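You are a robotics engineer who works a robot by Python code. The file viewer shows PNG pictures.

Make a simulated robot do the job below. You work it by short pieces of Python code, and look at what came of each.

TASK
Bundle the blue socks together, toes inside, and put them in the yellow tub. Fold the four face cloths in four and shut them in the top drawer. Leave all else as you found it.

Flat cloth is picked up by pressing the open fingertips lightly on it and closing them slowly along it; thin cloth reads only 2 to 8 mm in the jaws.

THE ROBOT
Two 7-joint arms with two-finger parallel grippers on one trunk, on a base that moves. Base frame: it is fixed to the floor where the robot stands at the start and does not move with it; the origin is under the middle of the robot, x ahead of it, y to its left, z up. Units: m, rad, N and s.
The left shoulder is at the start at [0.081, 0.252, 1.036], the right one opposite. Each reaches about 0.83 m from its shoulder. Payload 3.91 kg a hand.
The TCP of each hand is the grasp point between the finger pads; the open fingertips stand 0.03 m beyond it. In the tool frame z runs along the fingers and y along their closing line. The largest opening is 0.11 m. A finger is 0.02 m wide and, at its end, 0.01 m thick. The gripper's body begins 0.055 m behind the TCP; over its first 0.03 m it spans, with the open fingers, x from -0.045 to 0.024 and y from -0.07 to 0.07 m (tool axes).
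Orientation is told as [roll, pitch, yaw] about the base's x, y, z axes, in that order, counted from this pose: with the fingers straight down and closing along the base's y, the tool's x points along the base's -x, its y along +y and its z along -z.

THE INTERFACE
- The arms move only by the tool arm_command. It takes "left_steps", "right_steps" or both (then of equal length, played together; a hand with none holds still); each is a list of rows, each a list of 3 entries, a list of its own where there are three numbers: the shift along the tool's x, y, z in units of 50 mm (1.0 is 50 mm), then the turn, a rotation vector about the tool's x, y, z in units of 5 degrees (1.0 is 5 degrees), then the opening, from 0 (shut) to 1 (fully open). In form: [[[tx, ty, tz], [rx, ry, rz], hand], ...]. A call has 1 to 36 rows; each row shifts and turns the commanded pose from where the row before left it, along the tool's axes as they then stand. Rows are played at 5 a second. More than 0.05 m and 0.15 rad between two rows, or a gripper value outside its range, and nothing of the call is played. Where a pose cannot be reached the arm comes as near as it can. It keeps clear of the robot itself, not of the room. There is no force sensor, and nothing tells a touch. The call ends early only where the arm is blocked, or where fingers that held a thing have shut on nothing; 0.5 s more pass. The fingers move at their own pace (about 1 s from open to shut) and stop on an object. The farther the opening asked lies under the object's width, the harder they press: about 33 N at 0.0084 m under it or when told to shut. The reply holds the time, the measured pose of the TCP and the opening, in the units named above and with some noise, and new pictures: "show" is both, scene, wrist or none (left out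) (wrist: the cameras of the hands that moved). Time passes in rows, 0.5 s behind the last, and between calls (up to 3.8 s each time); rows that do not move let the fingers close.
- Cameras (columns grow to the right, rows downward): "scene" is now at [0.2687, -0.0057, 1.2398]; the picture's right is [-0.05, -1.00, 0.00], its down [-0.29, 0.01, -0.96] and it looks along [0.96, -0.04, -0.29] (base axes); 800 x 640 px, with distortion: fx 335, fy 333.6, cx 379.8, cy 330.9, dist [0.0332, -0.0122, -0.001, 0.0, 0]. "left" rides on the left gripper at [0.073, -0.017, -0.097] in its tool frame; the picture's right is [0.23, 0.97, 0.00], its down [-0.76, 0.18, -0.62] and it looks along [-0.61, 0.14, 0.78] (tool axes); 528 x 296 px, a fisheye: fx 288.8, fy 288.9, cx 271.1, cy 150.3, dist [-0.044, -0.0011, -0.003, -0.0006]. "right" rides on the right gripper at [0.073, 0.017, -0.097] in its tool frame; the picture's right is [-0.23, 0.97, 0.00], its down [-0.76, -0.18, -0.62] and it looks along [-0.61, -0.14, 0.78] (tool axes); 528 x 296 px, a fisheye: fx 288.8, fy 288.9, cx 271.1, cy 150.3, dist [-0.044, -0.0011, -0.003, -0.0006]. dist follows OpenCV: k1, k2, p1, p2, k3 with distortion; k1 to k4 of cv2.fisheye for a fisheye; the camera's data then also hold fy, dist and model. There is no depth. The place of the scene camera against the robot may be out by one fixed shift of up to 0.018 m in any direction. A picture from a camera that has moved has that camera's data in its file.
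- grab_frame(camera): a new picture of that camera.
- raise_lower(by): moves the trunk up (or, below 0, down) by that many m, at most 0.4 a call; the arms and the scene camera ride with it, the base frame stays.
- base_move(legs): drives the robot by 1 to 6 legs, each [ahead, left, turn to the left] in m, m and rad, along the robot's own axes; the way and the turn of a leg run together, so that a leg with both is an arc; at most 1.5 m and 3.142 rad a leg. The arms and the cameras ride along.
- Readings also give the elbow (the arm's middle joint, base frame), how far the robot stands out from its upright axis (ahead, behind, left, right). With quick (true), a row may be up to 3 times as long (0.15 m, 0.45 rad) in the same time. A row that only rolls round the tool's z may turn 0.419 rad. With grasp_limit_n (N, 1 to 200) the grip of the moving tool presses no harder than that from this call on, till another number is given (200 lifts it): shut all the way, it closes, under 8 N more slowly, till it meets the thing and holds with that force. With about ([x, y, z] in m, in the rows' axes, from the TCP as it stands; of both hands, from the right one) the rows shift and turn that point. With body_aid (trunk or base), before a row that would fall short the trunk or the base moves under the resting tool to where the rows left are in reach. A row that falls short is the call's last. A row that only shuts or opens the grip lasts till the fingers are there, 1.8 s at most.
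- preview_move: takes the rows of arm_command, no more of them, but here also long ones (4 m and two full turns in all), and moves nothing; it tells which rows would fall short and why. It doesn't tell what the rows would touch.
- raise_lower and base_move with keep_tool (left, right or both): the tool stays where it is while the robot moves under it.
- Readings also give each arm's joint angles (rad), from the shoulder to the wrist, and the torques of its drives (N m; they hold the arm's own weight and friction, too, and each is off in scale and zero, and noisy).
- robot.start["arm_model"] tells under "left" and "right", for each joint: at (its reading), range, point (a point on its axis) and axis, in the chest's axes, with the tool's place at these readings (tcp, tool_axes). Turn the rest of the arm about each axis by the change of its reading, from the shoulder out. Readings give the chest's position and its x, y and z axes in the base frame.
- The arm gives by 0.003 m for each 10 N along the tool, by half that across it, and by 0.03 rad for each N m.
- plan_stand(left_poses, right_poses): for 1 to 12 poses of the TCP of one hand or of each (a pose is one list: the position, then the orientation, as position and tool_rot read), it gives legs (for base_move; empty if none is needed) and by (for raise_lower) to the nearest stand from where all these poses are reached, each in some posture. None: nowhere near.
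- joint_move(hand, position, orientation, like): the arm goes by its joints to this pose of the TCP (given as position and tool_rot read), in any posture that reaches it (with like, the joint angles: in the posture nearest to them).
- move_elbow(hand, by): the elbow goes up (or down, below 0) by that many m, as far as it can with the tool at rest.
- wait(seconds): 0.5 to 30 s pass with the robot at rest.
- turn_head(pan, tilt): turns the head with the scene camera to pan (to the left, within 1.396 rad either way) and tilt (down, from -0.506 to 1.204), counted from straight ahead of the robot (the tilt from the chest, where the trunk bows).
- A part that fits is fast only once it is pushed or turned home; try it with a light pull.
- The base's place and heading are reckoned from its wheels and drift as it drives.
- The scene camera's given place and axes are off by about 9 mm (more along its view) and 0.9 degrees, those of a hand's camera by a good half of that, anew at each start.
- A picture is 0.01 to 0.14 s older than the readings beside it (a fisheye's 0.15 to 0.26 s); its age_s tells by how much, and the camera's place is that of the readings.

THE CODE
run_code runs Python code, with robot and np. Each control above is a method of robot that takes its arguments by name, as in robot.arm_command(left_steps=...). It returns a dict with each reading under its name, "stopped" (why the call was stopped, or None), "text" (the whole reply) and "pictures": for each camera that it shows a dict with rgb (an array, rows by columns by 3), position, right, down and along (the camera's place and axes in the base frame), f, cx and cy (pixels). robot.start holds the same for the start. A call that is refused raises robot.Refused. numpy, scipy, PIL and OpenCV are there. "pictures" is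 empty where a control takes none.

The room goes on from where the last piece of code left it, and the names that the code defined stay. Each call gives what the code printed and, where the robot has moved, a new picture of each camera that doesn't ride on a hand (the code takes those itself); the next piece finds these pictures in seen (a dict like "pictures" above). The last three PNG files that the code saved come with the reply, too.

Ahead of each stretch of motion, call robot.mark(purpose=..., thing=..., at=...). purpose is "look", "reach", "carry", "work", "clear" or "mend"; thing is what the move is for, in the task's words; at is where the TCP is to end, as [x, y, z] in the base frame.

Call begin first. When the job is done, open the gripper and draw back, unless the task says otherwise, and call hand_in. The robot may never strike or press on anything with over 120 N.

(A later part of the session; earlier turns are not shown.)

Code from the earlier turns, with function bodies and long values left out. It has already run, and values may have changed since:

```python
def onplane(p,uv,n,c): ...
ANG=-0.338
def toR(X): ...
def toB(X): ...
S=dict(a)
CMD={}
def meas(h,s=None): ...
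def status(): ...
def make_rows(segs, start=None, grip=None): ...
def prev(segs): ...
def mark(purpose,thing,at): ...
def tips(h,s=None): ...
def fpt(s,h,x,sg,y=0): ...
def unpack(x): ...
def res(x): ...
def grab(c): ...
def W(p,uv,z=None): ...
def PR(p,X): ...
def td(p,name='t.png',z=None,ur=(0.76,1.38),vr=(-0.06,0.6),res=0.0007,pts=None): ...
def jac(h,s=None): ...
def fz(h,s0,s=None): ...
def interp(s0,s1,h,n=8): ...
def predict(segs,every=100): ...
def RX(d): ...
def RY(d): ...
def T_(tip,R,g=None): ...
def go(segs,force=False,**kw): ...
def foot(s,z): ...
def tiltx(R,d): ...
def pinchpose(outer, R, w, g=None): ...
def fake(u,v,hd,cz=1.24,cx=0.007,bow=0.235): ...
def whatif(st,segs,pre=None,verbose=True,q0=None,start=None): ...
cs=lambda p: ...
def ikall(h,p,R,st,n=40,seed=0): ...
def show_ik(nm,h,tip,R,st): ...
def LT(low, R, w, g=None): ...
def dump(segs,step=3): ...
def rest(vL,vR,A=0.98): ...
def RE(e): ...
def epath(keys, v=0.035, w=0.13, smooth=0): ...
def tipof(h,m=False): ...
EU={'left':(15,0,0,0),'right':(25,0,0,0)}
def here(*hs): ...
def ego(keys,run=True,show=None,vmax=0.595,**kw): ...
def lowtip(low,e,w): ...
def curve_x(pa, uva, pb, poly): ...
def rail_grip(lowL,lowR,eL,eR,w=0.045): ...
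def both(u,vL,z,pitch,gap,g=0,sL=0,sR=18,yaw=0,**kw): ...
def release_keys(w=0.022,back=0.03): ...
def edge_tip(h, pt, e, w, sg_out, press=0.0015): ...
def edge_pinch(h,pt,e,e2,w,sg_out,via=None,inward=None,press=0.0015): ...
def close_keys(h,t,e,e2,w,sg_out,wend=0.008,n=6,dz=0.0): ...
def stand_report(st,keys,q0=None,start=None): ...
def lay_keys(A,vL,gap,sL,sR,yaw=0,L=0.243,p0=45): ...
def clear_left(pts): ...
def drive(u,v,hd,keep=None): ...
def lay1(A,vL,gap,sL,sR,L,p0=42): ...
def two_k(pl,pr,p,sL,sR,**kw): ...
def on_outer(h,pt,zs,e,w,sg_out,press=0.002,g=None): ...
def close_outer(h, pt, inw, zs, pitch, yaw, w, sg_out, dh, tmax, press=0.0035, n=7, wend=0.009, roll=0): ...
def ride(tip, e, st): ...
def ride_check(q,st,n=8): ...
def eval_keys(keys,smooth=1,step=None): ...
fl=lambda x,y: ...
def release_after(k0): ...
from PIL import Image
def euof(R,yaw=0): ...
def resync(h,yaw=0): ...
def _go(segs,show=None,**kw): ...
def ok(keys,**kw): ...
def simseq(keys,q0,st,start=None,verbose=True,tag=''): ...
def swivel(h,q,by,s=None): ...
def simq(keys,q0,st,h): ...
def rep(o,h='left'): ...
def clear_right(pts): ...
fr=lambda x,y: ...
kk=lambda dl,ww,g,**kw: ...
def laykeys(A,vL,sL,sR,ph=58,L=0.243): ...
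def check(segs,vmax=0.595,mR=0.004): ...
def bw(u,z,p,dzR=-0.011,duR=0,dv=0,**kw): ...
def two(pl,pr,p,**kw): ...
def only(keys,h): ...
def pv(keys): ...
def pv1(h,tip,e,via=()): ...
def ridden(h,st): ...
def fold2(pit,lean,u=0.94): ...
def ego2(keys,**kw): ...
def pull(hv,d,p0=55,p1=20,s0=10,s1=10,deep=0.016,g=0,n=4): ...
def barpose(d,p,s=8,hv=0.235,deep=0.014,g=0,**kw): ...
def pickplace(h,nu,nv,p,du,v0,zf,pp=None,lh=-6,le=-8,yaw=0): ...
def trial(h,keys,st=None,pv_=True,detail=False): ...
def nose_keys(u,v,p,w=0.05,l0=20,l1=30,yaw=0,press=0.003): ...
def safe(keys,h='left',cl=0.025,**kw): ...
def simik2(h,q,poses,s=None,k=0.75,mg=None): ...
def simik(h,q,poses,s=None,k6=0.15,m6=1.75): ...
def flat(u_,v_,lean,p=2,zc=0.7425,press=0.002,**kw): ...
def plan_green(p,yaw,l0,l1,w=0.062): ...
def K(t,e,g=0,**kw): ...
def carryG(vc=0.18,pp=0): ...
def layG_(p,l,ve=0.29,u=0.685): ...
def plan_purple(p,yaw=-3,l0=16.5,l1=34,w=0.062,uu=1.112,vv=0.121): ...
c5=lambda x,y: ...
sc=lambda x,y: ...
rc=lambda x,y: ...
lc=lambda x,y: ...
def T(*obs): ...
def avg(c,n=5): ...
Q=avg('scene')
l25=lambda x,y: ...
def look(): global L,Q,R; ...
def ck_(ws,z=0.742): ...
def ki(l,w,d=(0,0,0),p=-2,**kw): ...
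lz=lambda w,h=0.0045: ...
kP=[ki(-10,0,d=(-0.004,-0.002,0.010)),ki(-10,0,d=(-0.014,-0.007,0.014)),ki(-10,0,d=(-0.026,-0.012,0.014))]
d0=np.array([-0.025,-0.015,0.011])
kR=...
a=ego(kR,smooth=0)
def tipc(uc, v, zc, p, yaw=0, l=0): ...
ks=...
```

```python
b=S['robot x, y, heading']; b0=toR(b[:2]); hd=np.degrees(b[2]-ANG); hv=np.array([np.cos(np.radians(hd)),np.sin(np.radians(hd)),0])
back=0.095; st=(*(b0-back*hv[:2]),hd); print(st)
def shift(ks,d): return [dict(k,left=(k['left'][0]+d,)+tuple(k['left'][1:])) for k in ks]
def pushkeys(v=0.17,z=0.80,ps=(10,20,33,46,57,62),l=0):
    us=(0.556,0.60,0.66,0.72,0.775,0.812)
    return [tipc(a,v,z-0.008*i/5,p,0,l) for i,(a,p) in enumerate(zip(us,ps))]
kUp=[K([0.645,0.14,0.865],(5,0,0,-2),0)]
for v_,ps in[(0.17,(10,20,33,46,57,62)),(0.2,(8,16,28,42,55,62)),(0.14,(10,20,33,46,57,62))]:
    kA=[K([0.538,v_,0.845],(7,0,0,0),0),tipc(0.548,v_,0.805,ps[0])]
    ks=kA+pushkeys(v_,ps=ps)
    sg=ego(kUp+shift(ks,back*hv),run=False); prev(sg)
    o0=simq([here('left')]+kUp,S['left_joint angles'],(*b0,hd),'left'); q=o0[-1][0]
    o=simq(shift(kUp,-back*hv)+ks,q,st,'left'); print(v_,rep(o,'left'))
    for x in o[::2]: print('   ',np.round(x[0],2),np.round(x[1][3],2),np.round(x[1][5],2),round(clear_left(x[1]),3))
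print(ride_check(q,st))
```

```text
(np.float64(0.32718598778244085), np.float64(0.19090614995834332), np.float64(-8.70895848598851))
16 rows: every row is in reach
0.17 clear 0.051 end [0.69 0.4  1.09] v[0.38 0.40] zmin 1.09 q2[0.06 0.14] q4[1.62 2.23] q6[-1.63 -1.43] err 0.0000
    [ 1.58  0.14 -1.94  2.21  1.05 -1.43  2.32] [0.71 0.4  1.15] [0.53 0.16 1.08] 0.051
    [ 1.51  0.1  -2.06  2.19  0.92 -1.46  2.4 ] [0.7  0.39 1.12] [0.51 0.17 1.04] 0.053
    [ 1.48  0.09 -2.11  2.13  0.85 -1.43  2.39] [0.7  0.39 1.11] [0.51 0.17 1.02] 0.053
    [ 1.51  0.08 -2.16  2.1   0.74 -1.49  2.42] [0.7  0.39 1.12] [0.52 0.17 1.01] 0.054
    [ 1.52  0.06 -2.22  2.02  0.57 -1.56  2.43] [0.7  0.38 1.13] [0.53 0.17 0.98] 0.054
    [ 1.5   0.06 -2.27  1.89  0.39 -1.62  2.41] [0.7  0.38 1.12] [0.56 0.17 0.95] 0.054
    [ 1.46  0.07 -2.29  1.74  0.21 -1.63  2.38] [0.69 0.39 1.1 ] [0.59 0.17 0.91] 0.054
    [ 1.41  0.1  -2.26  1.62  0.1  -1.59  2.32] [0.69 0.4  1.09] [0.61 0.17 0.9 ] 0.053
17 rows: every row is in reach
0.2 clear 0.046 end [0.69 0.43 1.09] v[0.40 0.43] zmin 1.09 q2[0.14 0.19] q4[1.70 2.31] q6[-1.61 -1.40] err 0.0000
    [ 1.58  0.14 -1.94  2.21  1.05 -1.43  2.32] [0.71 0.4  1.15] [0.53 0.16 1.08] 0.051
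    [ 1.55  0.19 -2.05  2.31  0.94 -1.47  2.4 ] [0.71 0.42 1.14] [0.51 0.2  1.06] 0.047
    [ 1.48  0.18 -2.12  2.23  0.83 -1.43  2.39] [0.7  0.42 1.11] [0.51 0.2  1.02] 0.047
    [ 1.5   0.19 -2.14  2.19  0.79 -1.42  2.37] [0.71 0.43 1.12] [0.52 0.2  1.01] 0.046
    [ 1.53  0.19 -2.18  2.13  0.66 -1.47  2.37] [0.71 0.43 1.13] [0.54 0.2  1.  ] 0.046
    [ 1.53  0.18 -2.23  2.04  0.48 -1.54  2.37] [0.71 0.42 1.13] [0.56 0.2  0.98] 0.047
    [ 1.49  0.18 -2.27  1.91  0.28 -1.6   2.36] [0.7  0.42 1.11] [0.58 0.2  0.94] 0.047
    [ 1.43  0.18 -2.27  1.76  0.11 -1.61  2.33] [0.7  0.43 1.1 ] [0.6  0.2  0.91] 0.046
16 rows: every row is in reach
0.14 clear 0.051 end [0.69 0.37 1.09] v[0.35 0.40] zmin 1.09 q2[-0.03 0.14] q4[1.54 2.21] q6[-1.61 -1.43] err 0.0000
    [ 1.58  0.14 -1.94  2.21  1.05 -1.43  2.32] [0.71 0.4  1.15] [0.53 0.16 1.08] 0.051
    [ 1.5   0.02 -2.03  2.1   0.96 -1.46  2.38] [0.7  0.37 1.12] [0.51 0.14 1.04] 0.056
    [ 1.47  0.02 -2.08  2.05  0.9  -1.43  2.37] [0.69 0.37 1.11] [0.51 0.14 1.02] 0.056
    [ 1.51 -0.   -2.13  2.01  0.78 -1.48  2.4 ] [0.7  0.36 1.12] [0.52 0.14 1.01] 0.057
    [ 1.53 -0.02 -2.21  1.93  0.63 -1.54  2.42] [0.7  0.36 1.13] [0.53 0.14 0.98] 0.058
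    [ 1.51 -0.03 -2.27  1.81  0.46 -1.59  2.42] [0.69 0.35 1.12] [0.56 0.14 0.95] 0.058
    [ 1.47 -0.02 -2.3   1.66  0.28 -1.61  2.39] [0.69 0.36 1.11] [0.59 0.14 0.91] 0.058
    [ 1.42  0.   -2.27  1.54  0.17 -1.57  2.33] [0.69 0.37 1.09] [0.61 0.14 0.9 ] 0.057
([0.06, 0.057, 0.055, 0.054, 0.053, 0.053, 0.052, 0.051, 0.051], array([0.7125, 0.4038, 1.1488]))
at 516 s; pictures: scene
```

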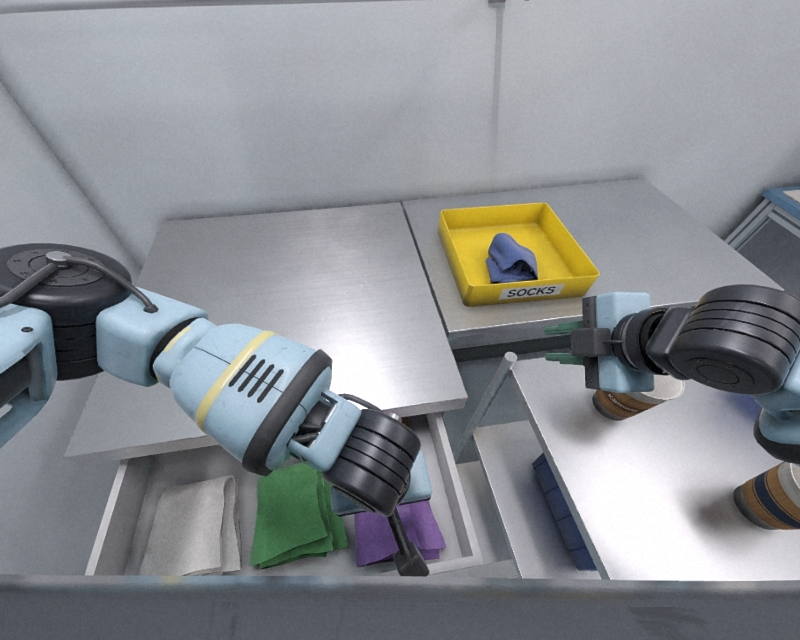

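```python
kUp=[K([0.636,0.15,0.868],(6,0,0,0),0,n=3)]
assert safe(kUp,smooth=0)
mark('reach','top drawer',[0.54,0.17,0.835])
a=ego(kUp,smooth=0); print(a['stopped'])
print(ride_check(S['left_joint angles'],st))
if not a['stopped']:
    a=drive(*st); print(a['stopped'])
status(); print(EU)
L=avg('left'); Q=avg('scene'); R=avg('right')
Image.fromarray(L['rgb'][::-1,::-1]).resize((1320,740),Image.BICUBIC).save('l.png')
Image.fromarray(R['rgb'][::-1,::-1]).resize((1320,740),Image.BICUBIC).save('r.png')
td(Q,'t.png',z=0.735,ur=(0.5,0.88),vr=(-0.02,0.56),res=0.0006)
```

```text
3 clear 0.058 end [0.8  0.38 1.15] v[0.38 0.39] zmin 1.14 q2[0.12 0.15] q4[2.13 2.24] q6[-1.48 -1.37] err 0.0000
3 rows: every row is in reach
None
([0.06, 0.057, 0.055, 0.054, 0.053, 0.054, 0.052, 0.052, 0.052], array([0.7128, 0.3977, 1.1521]))
None
t 518.4 base [0.3251 0.1837] head -8.4 chest [0.3342 0.1901 1.2389] bow 0.24 out [0.46, 0.28, 0.34, 0.62] trunk [-0.487, 0.027]
left [0.5421 0.1647 0.8971] fing [ 0.1  -0.   -0.99] close [ 0.  1. -0.] w 0.0 elb [0.7117 0.3998 1.1501] q [ 1.58  0.12 -1.95  2.23  1.07 -1.47  2.35] cmd-meas [0. 0. 0.]
right [ 0.7069 -0.1354  0.9783] fing [ 0.59  0.12 -0.8 ] close [-0.81  0.12 -0.57] w 0.0278 elb [ 0.3629 -0.3567  1.0861] q [ 0.66  1.08 -0.63  2.31  0.77 -1.22 -0.66] cmd-meas [0. 0. 0.]
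{'left': (6, np.float64(0.2864788975654119), 0, 0), 'right': (np.float64(36.24658694975257), np.float64(0.2864788975654119), np.float64(83.08955772417242), np.float64(7.105093053372623))}
at 518 s; pictures: scene, l.png, r.png, t.png
```

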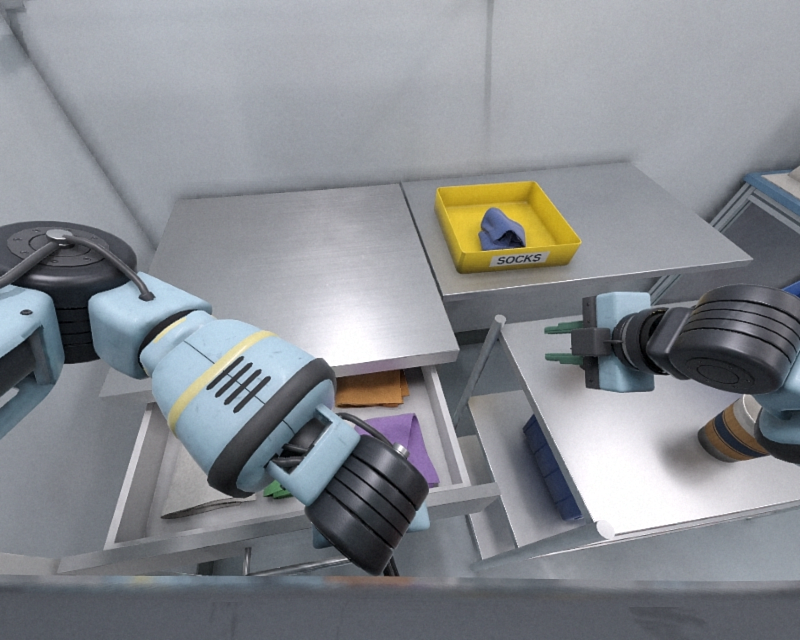

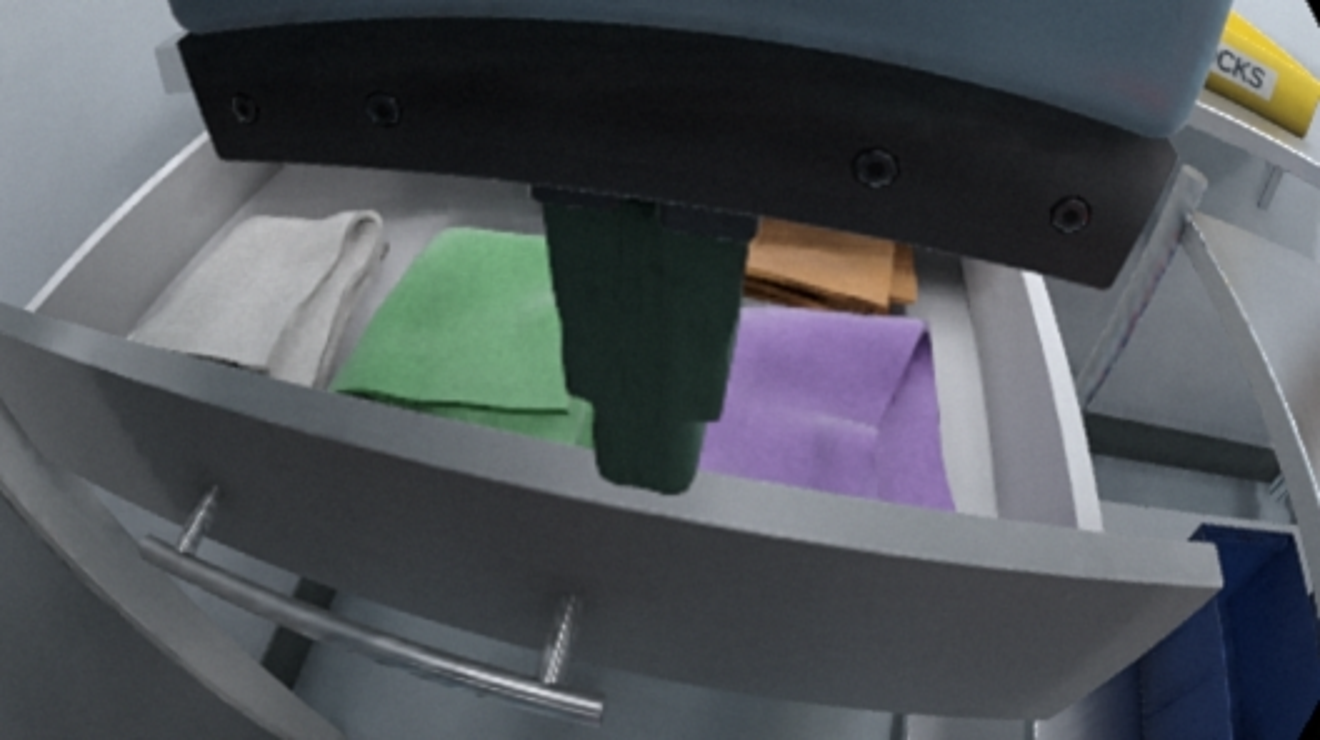

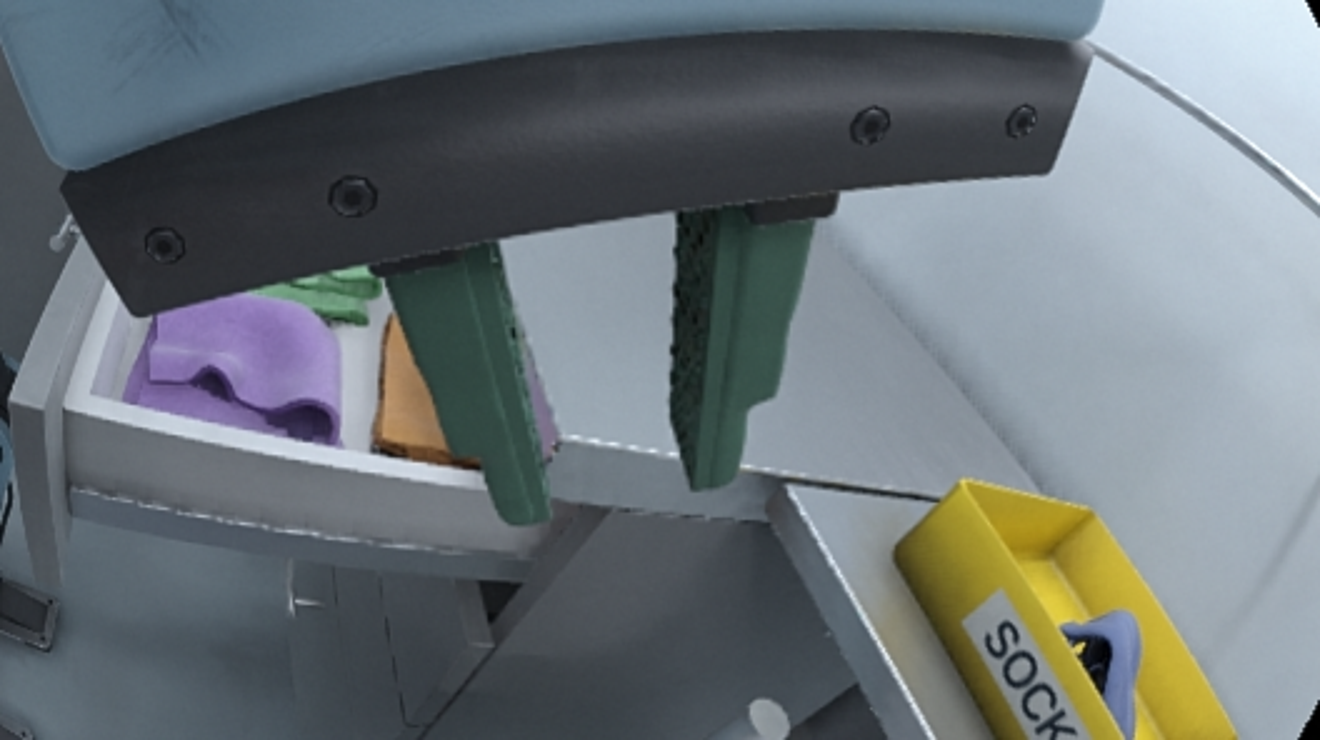

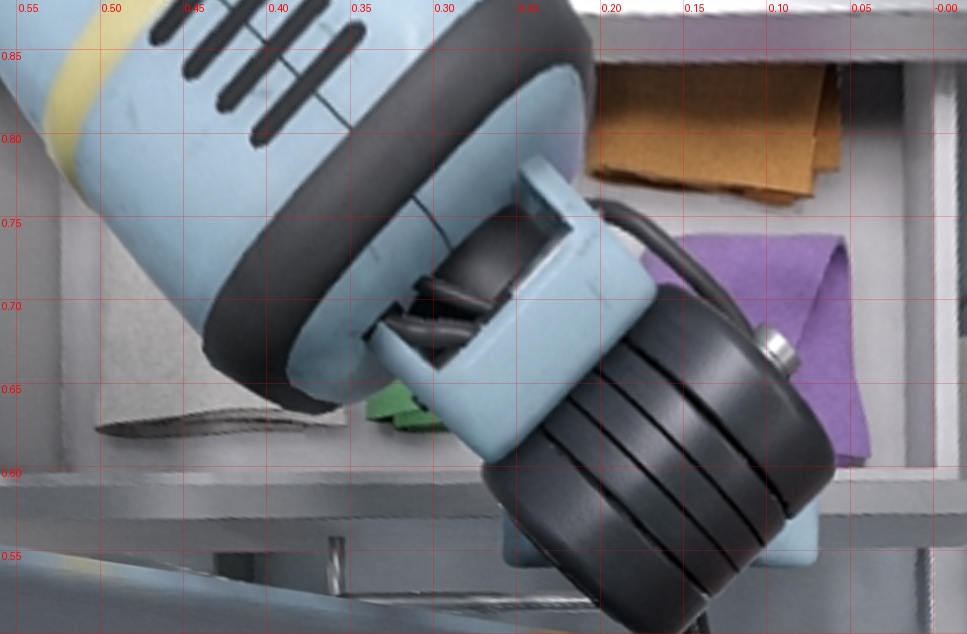

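```python
print('panel top near edge',[toR(x).round(4).tolist() for x in onplane(L,[l25(400,460),l25(700,519),l25(1000,565)],[0,0,1],0.832)])
print('panel top far edge',[toR(x).round(4).tolist() for x in onplane(L,[l25(400,408),l25(760,480),l25(1000,517)],[0,0,1],0.832)])
print('corner',T((L,l25(1222,585)),(Q,(500,494))),T((L,l25(1215,543)),(Q,(495,483))), T((L,l25(1222,585)),(R,l25(10,402))))
print('post foot',[toR(x).round(4).tolist() for x in onplane(L,[l25(570,600),l25(550,697)],[0,0,1],0.761)])
v_=0.185
kA=[K([0.536,0.175,0.845],(7,0,0,0),0,v=0.025),tipc(0.548,v_,0.803,10)]
us=(0.56,0.60,0.66,0.72,0.775,0.80); ps=(12,20,33,46,57,61); zs=(0.80,0.799,0.797,0.794,0.791,0.789)
kP=[dict(tipc(a_,v_,z_,p_),v=0.022) for a_,z_,p_ in zip(us,zs,ps)]
print(safe(kA+kP+[tipc(0.82,v_,0.789,62)],smooth=1))
```

```text
panel top near edge [[0.5508, 0.2352, 0.832], [0.5532, 0.1522, 0.832], [0.5533, 0.0692, 0.832]]
panel top far edge [[0.5682, 0.2434, 0.832], [0.5687, 0.1386, 0.832], [0.5692, 0.0682, 0.832]]
corner (array([ 0.5585, -0.0283,  0.8234]), [0.0, 0.0]) (array([ 0.5731, -0.0254,  0.8267]), [0.0001, 0.0001]) (array([ 0.5614, -0.0265,  0.8239]), [0.0034, 0.0034])
post foot [[0.5544, 0.1911, 0.761], [0.5179, 0.1879, 0.761]]
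19 clear 0.046 end [0.69 0.42 1.08] v[0.40 0.42] zmin 1.08 q2[0.11 0.16] q4[1.63 2.24] q6[-1.64 -1.46] err 0.0001
19 rows: every row is in reach
True
at 518 s; pictures: scene
```

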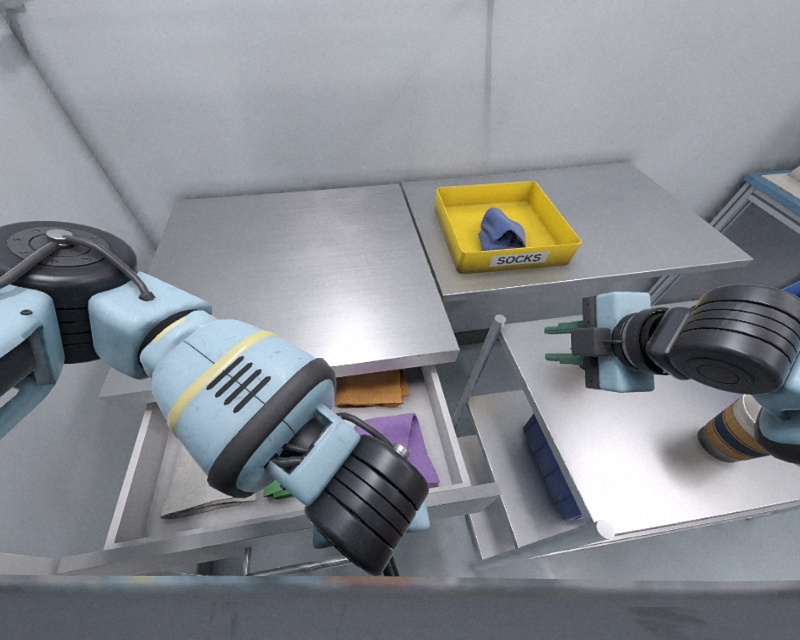

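```python
a=ego(kA,smooth=0); print(a['stopped'])
if not a['stopped']:
    mark('work','top drawer',[0.787,v_,0.803])
    kP[0]['v']=0.008; kP[-1]['v']=0.013
    a=ego(kP,smooth=1); print(a['stopped'])
status()
L=avg('left'); Q=avg('scene'); R=avg('right')
Image.fromarray(L['rgb'][::-1,::-1]).resize((1320,740),Image.BICUBIC).save('l.png')
Image.fromarray(R['rgb'][::-1,::-1]).resize((1320,740),Image.BICUBIC).save('r.png')
```

```text
None
None
t 523.4 base [0.3249 0.1837] head -8.4 chest [0.3332 0.1899 1.2389] bow 0.24 out [0.47, 0.28, 0.35, 0.62] trunk [-0.487, 0.027]
left [0.7695 0.1856 0.8045] fing [ 0.87  0.   -0.49] close [-0.  1.  0.] w 0.0 elb [0.686  0.4213 1.077 ] q [ 1.37  0.16 -2.2   1.68  0.05 -1.62  2.27] cmd-meas [-0.0001 -0.0006 -0.001 ]
right [ 0.7062 -0.1354  0.9787] fing [ 0.59  0.12 -0.8 ] close [-0.81  0.12 -0.57] w 0.0278 elb [ 0.3631 -0.3579  1.0859] q [ 0.66  1.08 -0.63  2.31  0.77 -1.22 -0.66] cmd-meas [ 0.0007  0.     -0.0004]
at 523 s; pictures: scene, l.png, r.png
```

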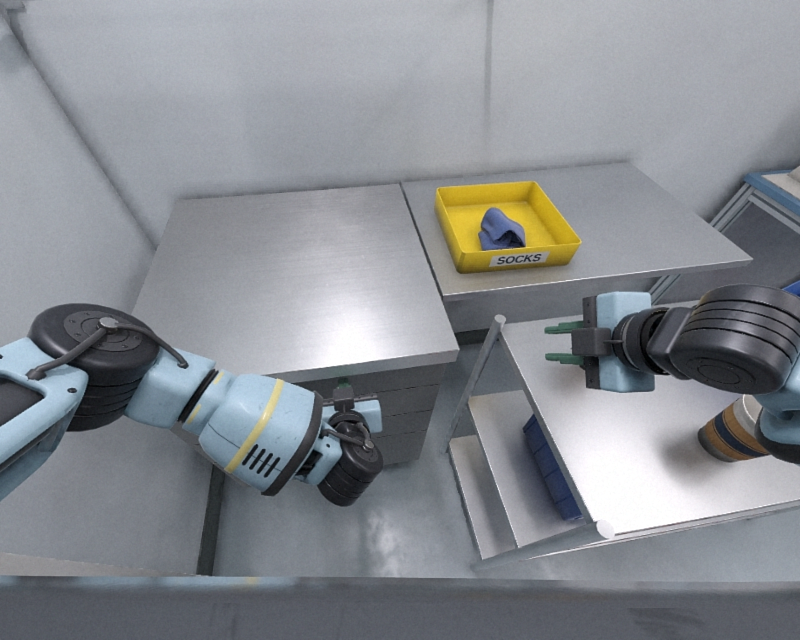

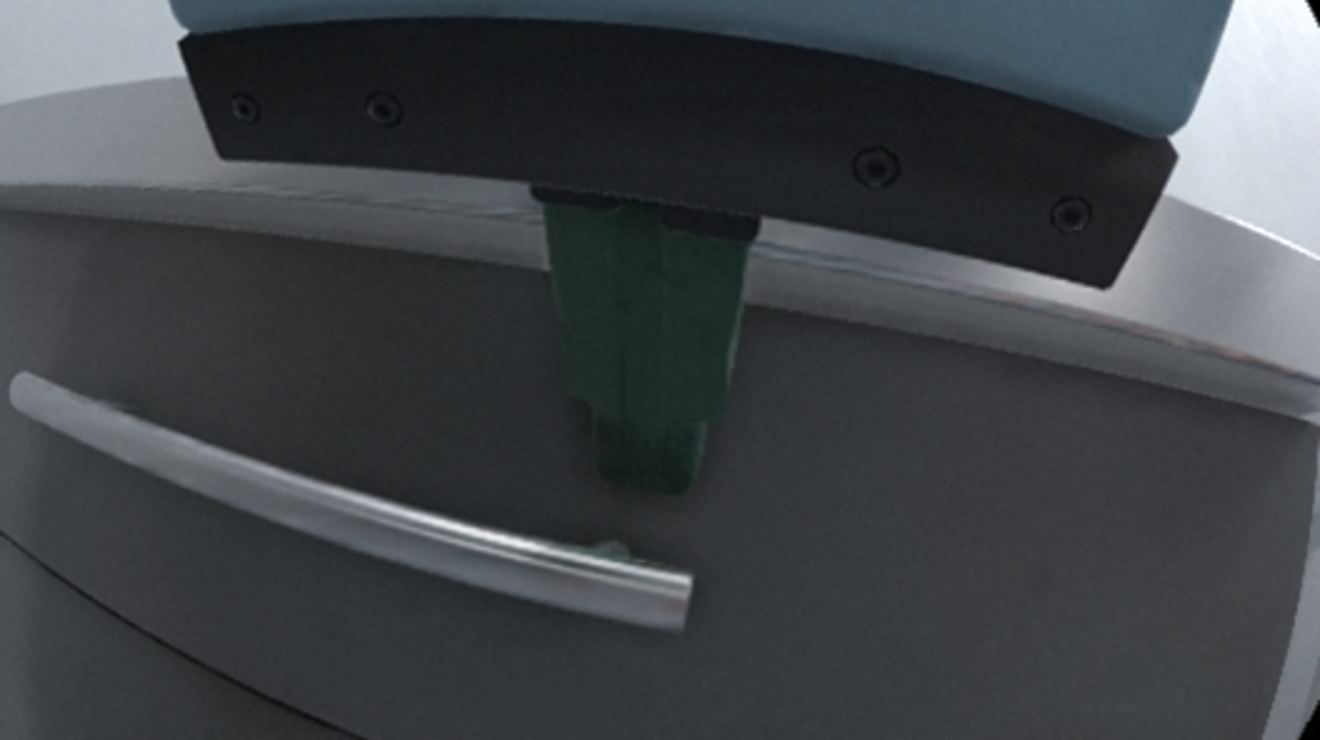

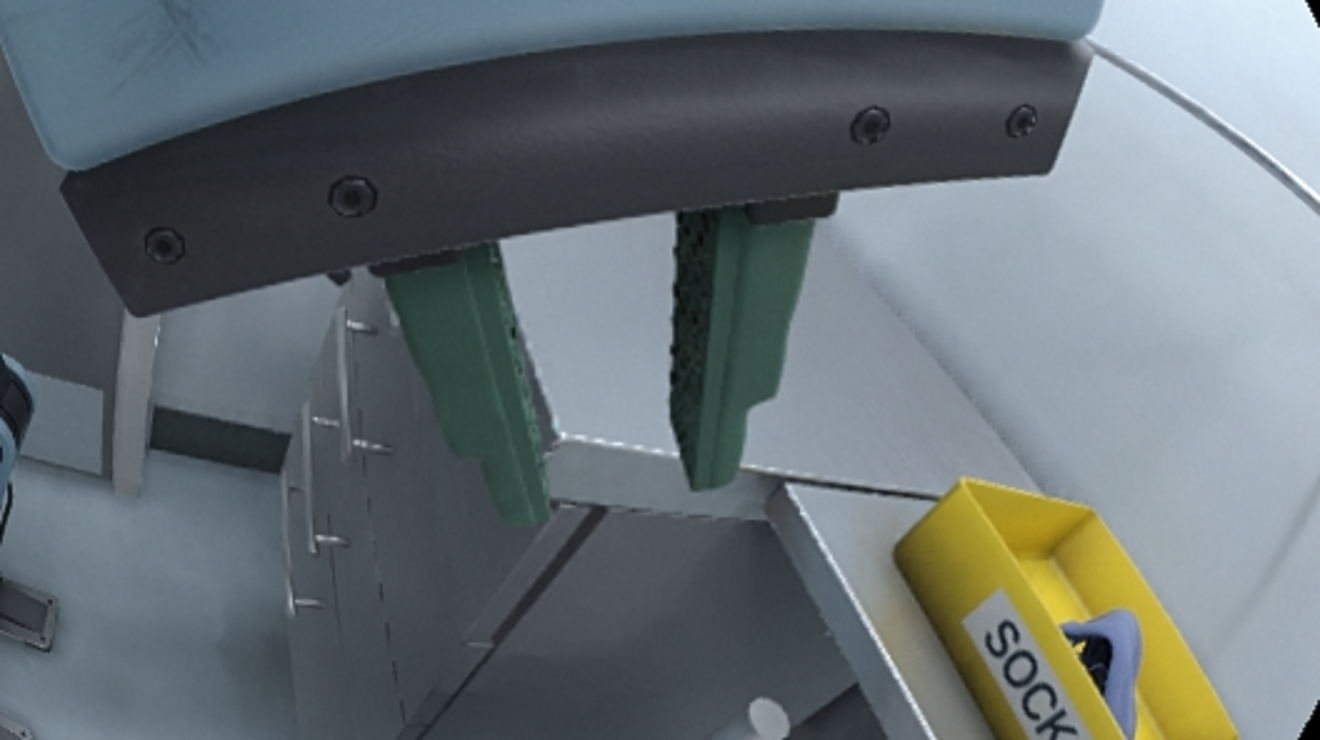

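```python
Image.fromarray(R['rgb'][::-1,::-1][160:296,100:260]).resize((1120,952),Image.BICUBIC).save('r.png')
Image.fromarray(Q['rgb'][340:480,350:480]).resize((910,980),Image.BICUBIC).save('c.png')
print('bar end',T((L,l25(688,600)),(R,l25(349,461))))
nv=toB([0,1,0]); 
print('bar by height',[toR(x).round(4).tolist() for x in onplane(L,[l25(688,602)],nv,0.171)])
print('side edge',[toR(x).round(4).tolist() for x in onplane(R,[l25(553,510),l25(470,630),l25(462,645),l25(400,722)],nv,-0.027)])
```

```text
bar end (array([0.7656, 0.138 , 0.7309]), [0.0474, 0.0474])
bar by height [[0.7596, 0.171, 0.7657]]
side edge [[0.8121, -0.027, 0.8249], [0.8162, -0.027, 0.712], [0.8184, -0.027, 0.6935], [0.8167, -0.027, 0.5694]]
at 523 s; pictures: r.png, c.png
```

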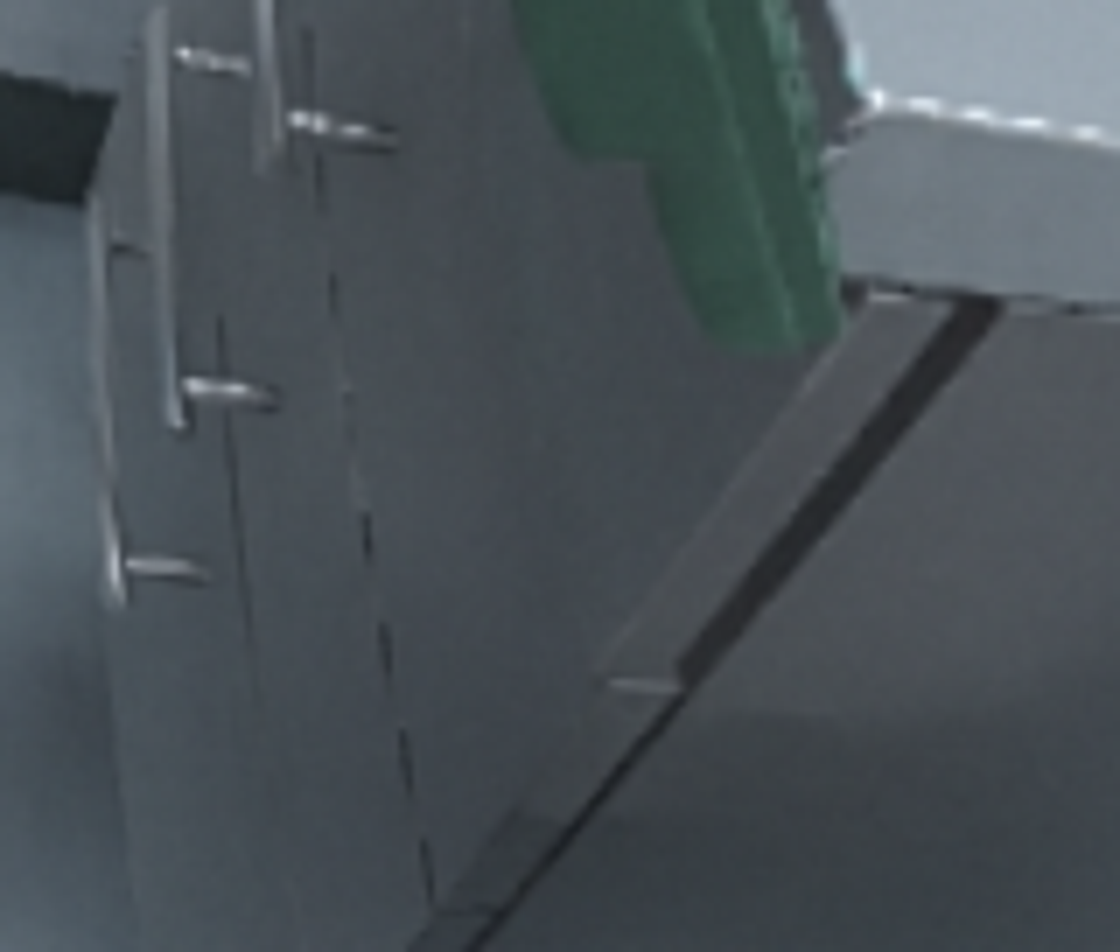

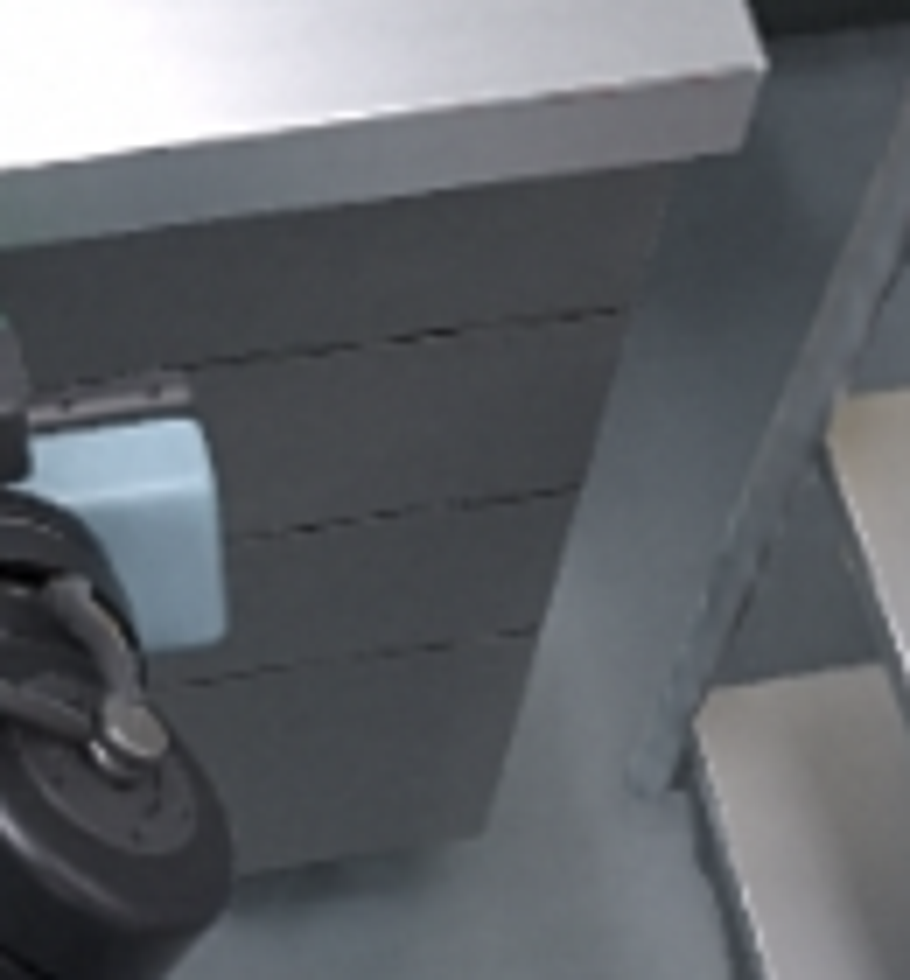

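```python
for uc in(0.806,0.811,0.816,0.82):
    a=ego([tipc(uc,v_,0.789,61)],smooth=0); p,_=meas('left'); d=CMD['left'][0]-p; print(uc,a['stopped'],p.round(4),d.round(4))
    if d[0]>0.0018 or a['stopped']: break
L=avg('left'); Q=avg('scene'); R=avg('right')
Image.fromarray(L['rgb'][::-1,::-1]).resize((1320,740),Image.BICUBIC).save('l.png')
Image.fromarray(R['rgb'][::-1,::-1][160:296,100:260]).resize((1120,952),Image.BICUBIC).save('r.png')
```

```text
0.806 None [0.775  0.1846 0.8041] [ 0.0004  0.0004 -0.0006]
0.811 None [0.7797 0.1845 0.8042] [ 0.0007  0.0005 -0.0007]
0.816 None [0.7817 0.185  0.8041] [ 0.0037  0.     -0.0006]
at 525 s; pictures: scene, l.png, r.png
```

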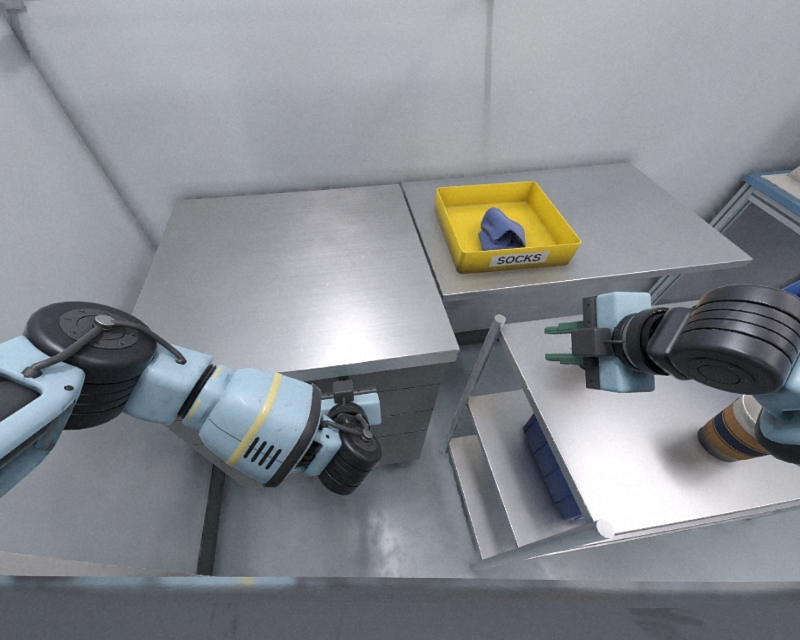

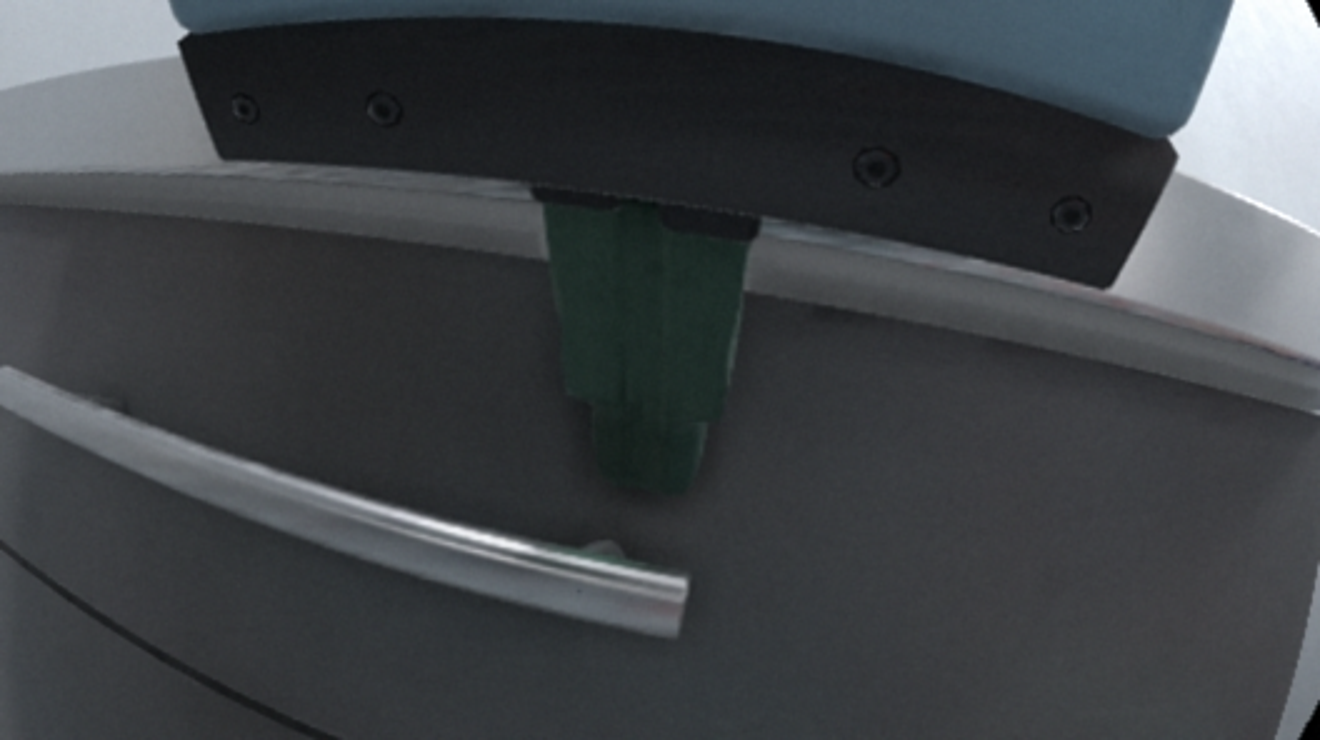

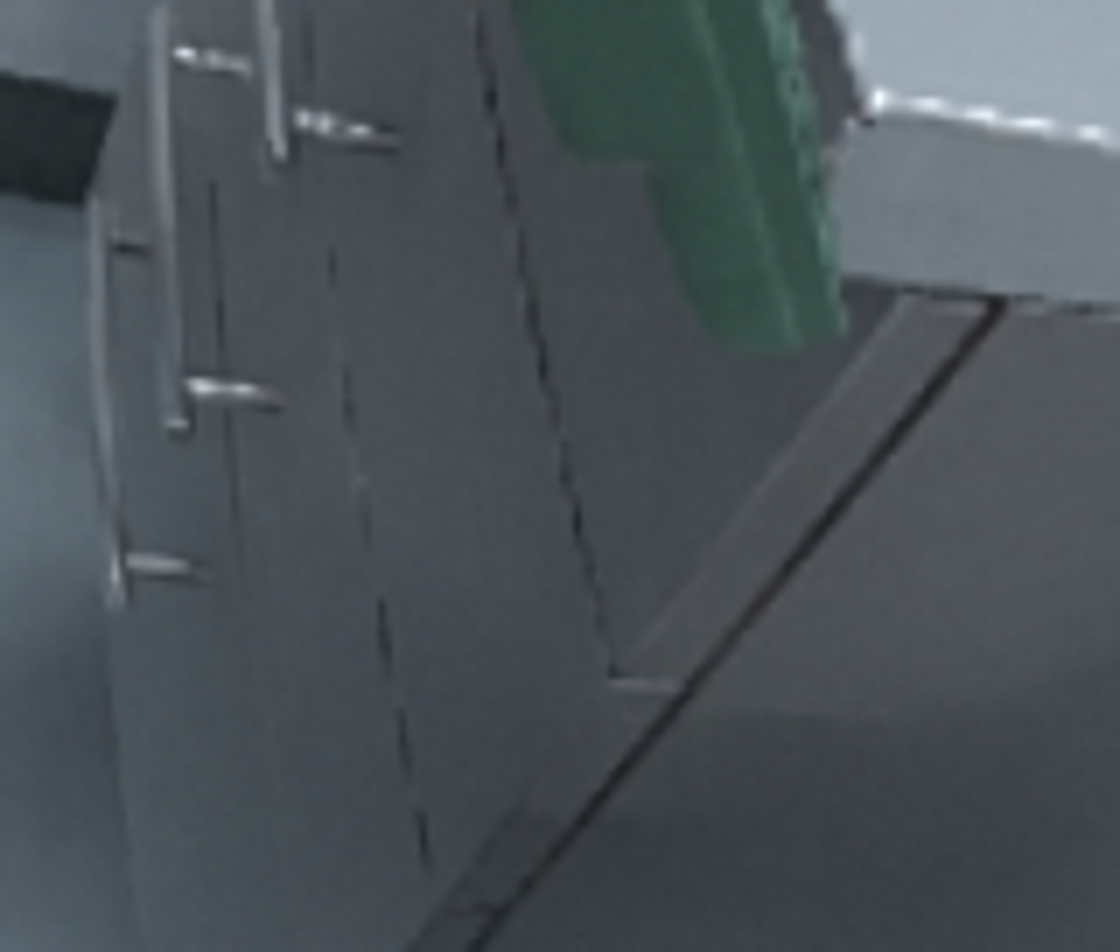

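```python
t_=np.array(tipc(0.816,v_,0.789,61)['left'][0]); f_=RE((61,0,0,0))[:,2]
hr=here('right')['right']
ks=[dict(K(t_-0.03*f_,(60,0,0,0),0.1,v=0.02),right=(hr[0],hr[1],0.45)),dict(K([0.73,0.183,0.832],(52,0,0,0),0.55),right=(hr[0],hr[1],0.8)),dict(K([0.675,0.18,0.865],(42,0,0,0),1.0),right=(hr[0],hr[1],1.0))]
assert safe(ks,smooth=1)
mark('clear','top drawer',[0.655,0.18,0.887])
a=ego(ks,smooth=1); print(a['stopped']); status()
L=avg('left'); Q=avg('scene'); R=avg('right')
Image.fromarray(np.vstack([L['rgb'][::-1,::-1],R['rgb'][::-1,::-1]])).resize((1056,1184),Image.BICUBIC).save('l.png')
Image.fromarray(R['rgb'][::-1,::-1][160:296,100:260]).resize((1120,952),Image.BICUBIC).save('r.png')
Image.fromarray(Q['rgb'][170:290,420:600]).resize((1260,840),Image.BICUBIC).save('c.png')
```

```text
6 clear 0.041 end [0.69 0.44 1.09] v[0.43 0.44] zmin 1.08 q2[0.18 0.22] q4[1.70 2.16] q6[-1.87 -1.61] err 0.0002
Traceback (most recent call last):
  File "code242", line 4, in <module>
    assert safe(ks,smooth=1)
           ~~~~^^^^^^^^^^^^^
AssertionError
at 525 s; pictures: none, as the robot has not moved
```

```python
ks=[dict(K(t_-0.03*f_,(59,0,0,0),0.1,v=0.02),right=(hr[0],hr[1],0.45)),dict(K([0.725,0.183,0.82],(46,0,0,0),0.55),right=(hr[0],hr[1],0.8)),dict(K([0.67,0.18,0.84],(30,0,0,0),1.0),right=(hr[0],hr[1],1.0))]
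assert safe(ks,smooth=1)
mark('clear','top drawer',[0.655,0.18,0.866])
a=ego(ks,smooth=1); print(a['stopped']); status()
L=avg('left'); Q=avg('scene'); R=avg('right')
Image.fromarray(np.vstack([L['rgb'][::-1,::-1],R['rgb'][::-1,::-1]])).resize((1056,1184),Image.BICUBIC).save('l.png')
Image.fromarray(R['rgb'][::-1,::-1][160:296,100:260]).resize((1120,952),Image.BICUBIC).save('r.png')
Image.fromarray(Q['rgb'][170:290,420:600]).resize((1260,840),Image.BICUBIC).save('c.png')
```

```text
7 clear 0.038 end [0.69 0.45 1.09] v[0.43 0.45] zmin 1.08 q2[0.18 0.27] q4[1.70 2.11] q6[-1.70 -1.61] err 0.0001
7 rows: every row is in reach
None
t 526.8 base [0.3249 0.1837] head -8.4 chest [0.333  0.19   1.2395] bow 0.24 out [0.49, 0.28, 0.38, 0.62] trunk [-0.487, 0.027]
left [0.6544 0.18   0.8667] fing [ 0.5  -0.   -0.86] close [ 0.01  1.   -0.  ] w 0.11 elb [0.6971 0.4474 1.102 ] q [ 1.42  0.26 -1.94  2.11  0.56 -1.68  2.14] cmd-meas [ 0.0006  0.     -0.0007]
right [ 0.7065 -0.1355  0.9781] fing [ 0.59  0.13 -0.8 ] close [-0.81  0.11 -0.58] w 0.11 elb [ 0.3619 -0.3572  1.0871] q [ 0.66  1.08 -0.63  2.31  0.78 -1.21 -0.67] cmd-meas [0.0004 0.     0.0002]
at 527 s; pictures: scene, l.png, r.png, c.png
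```

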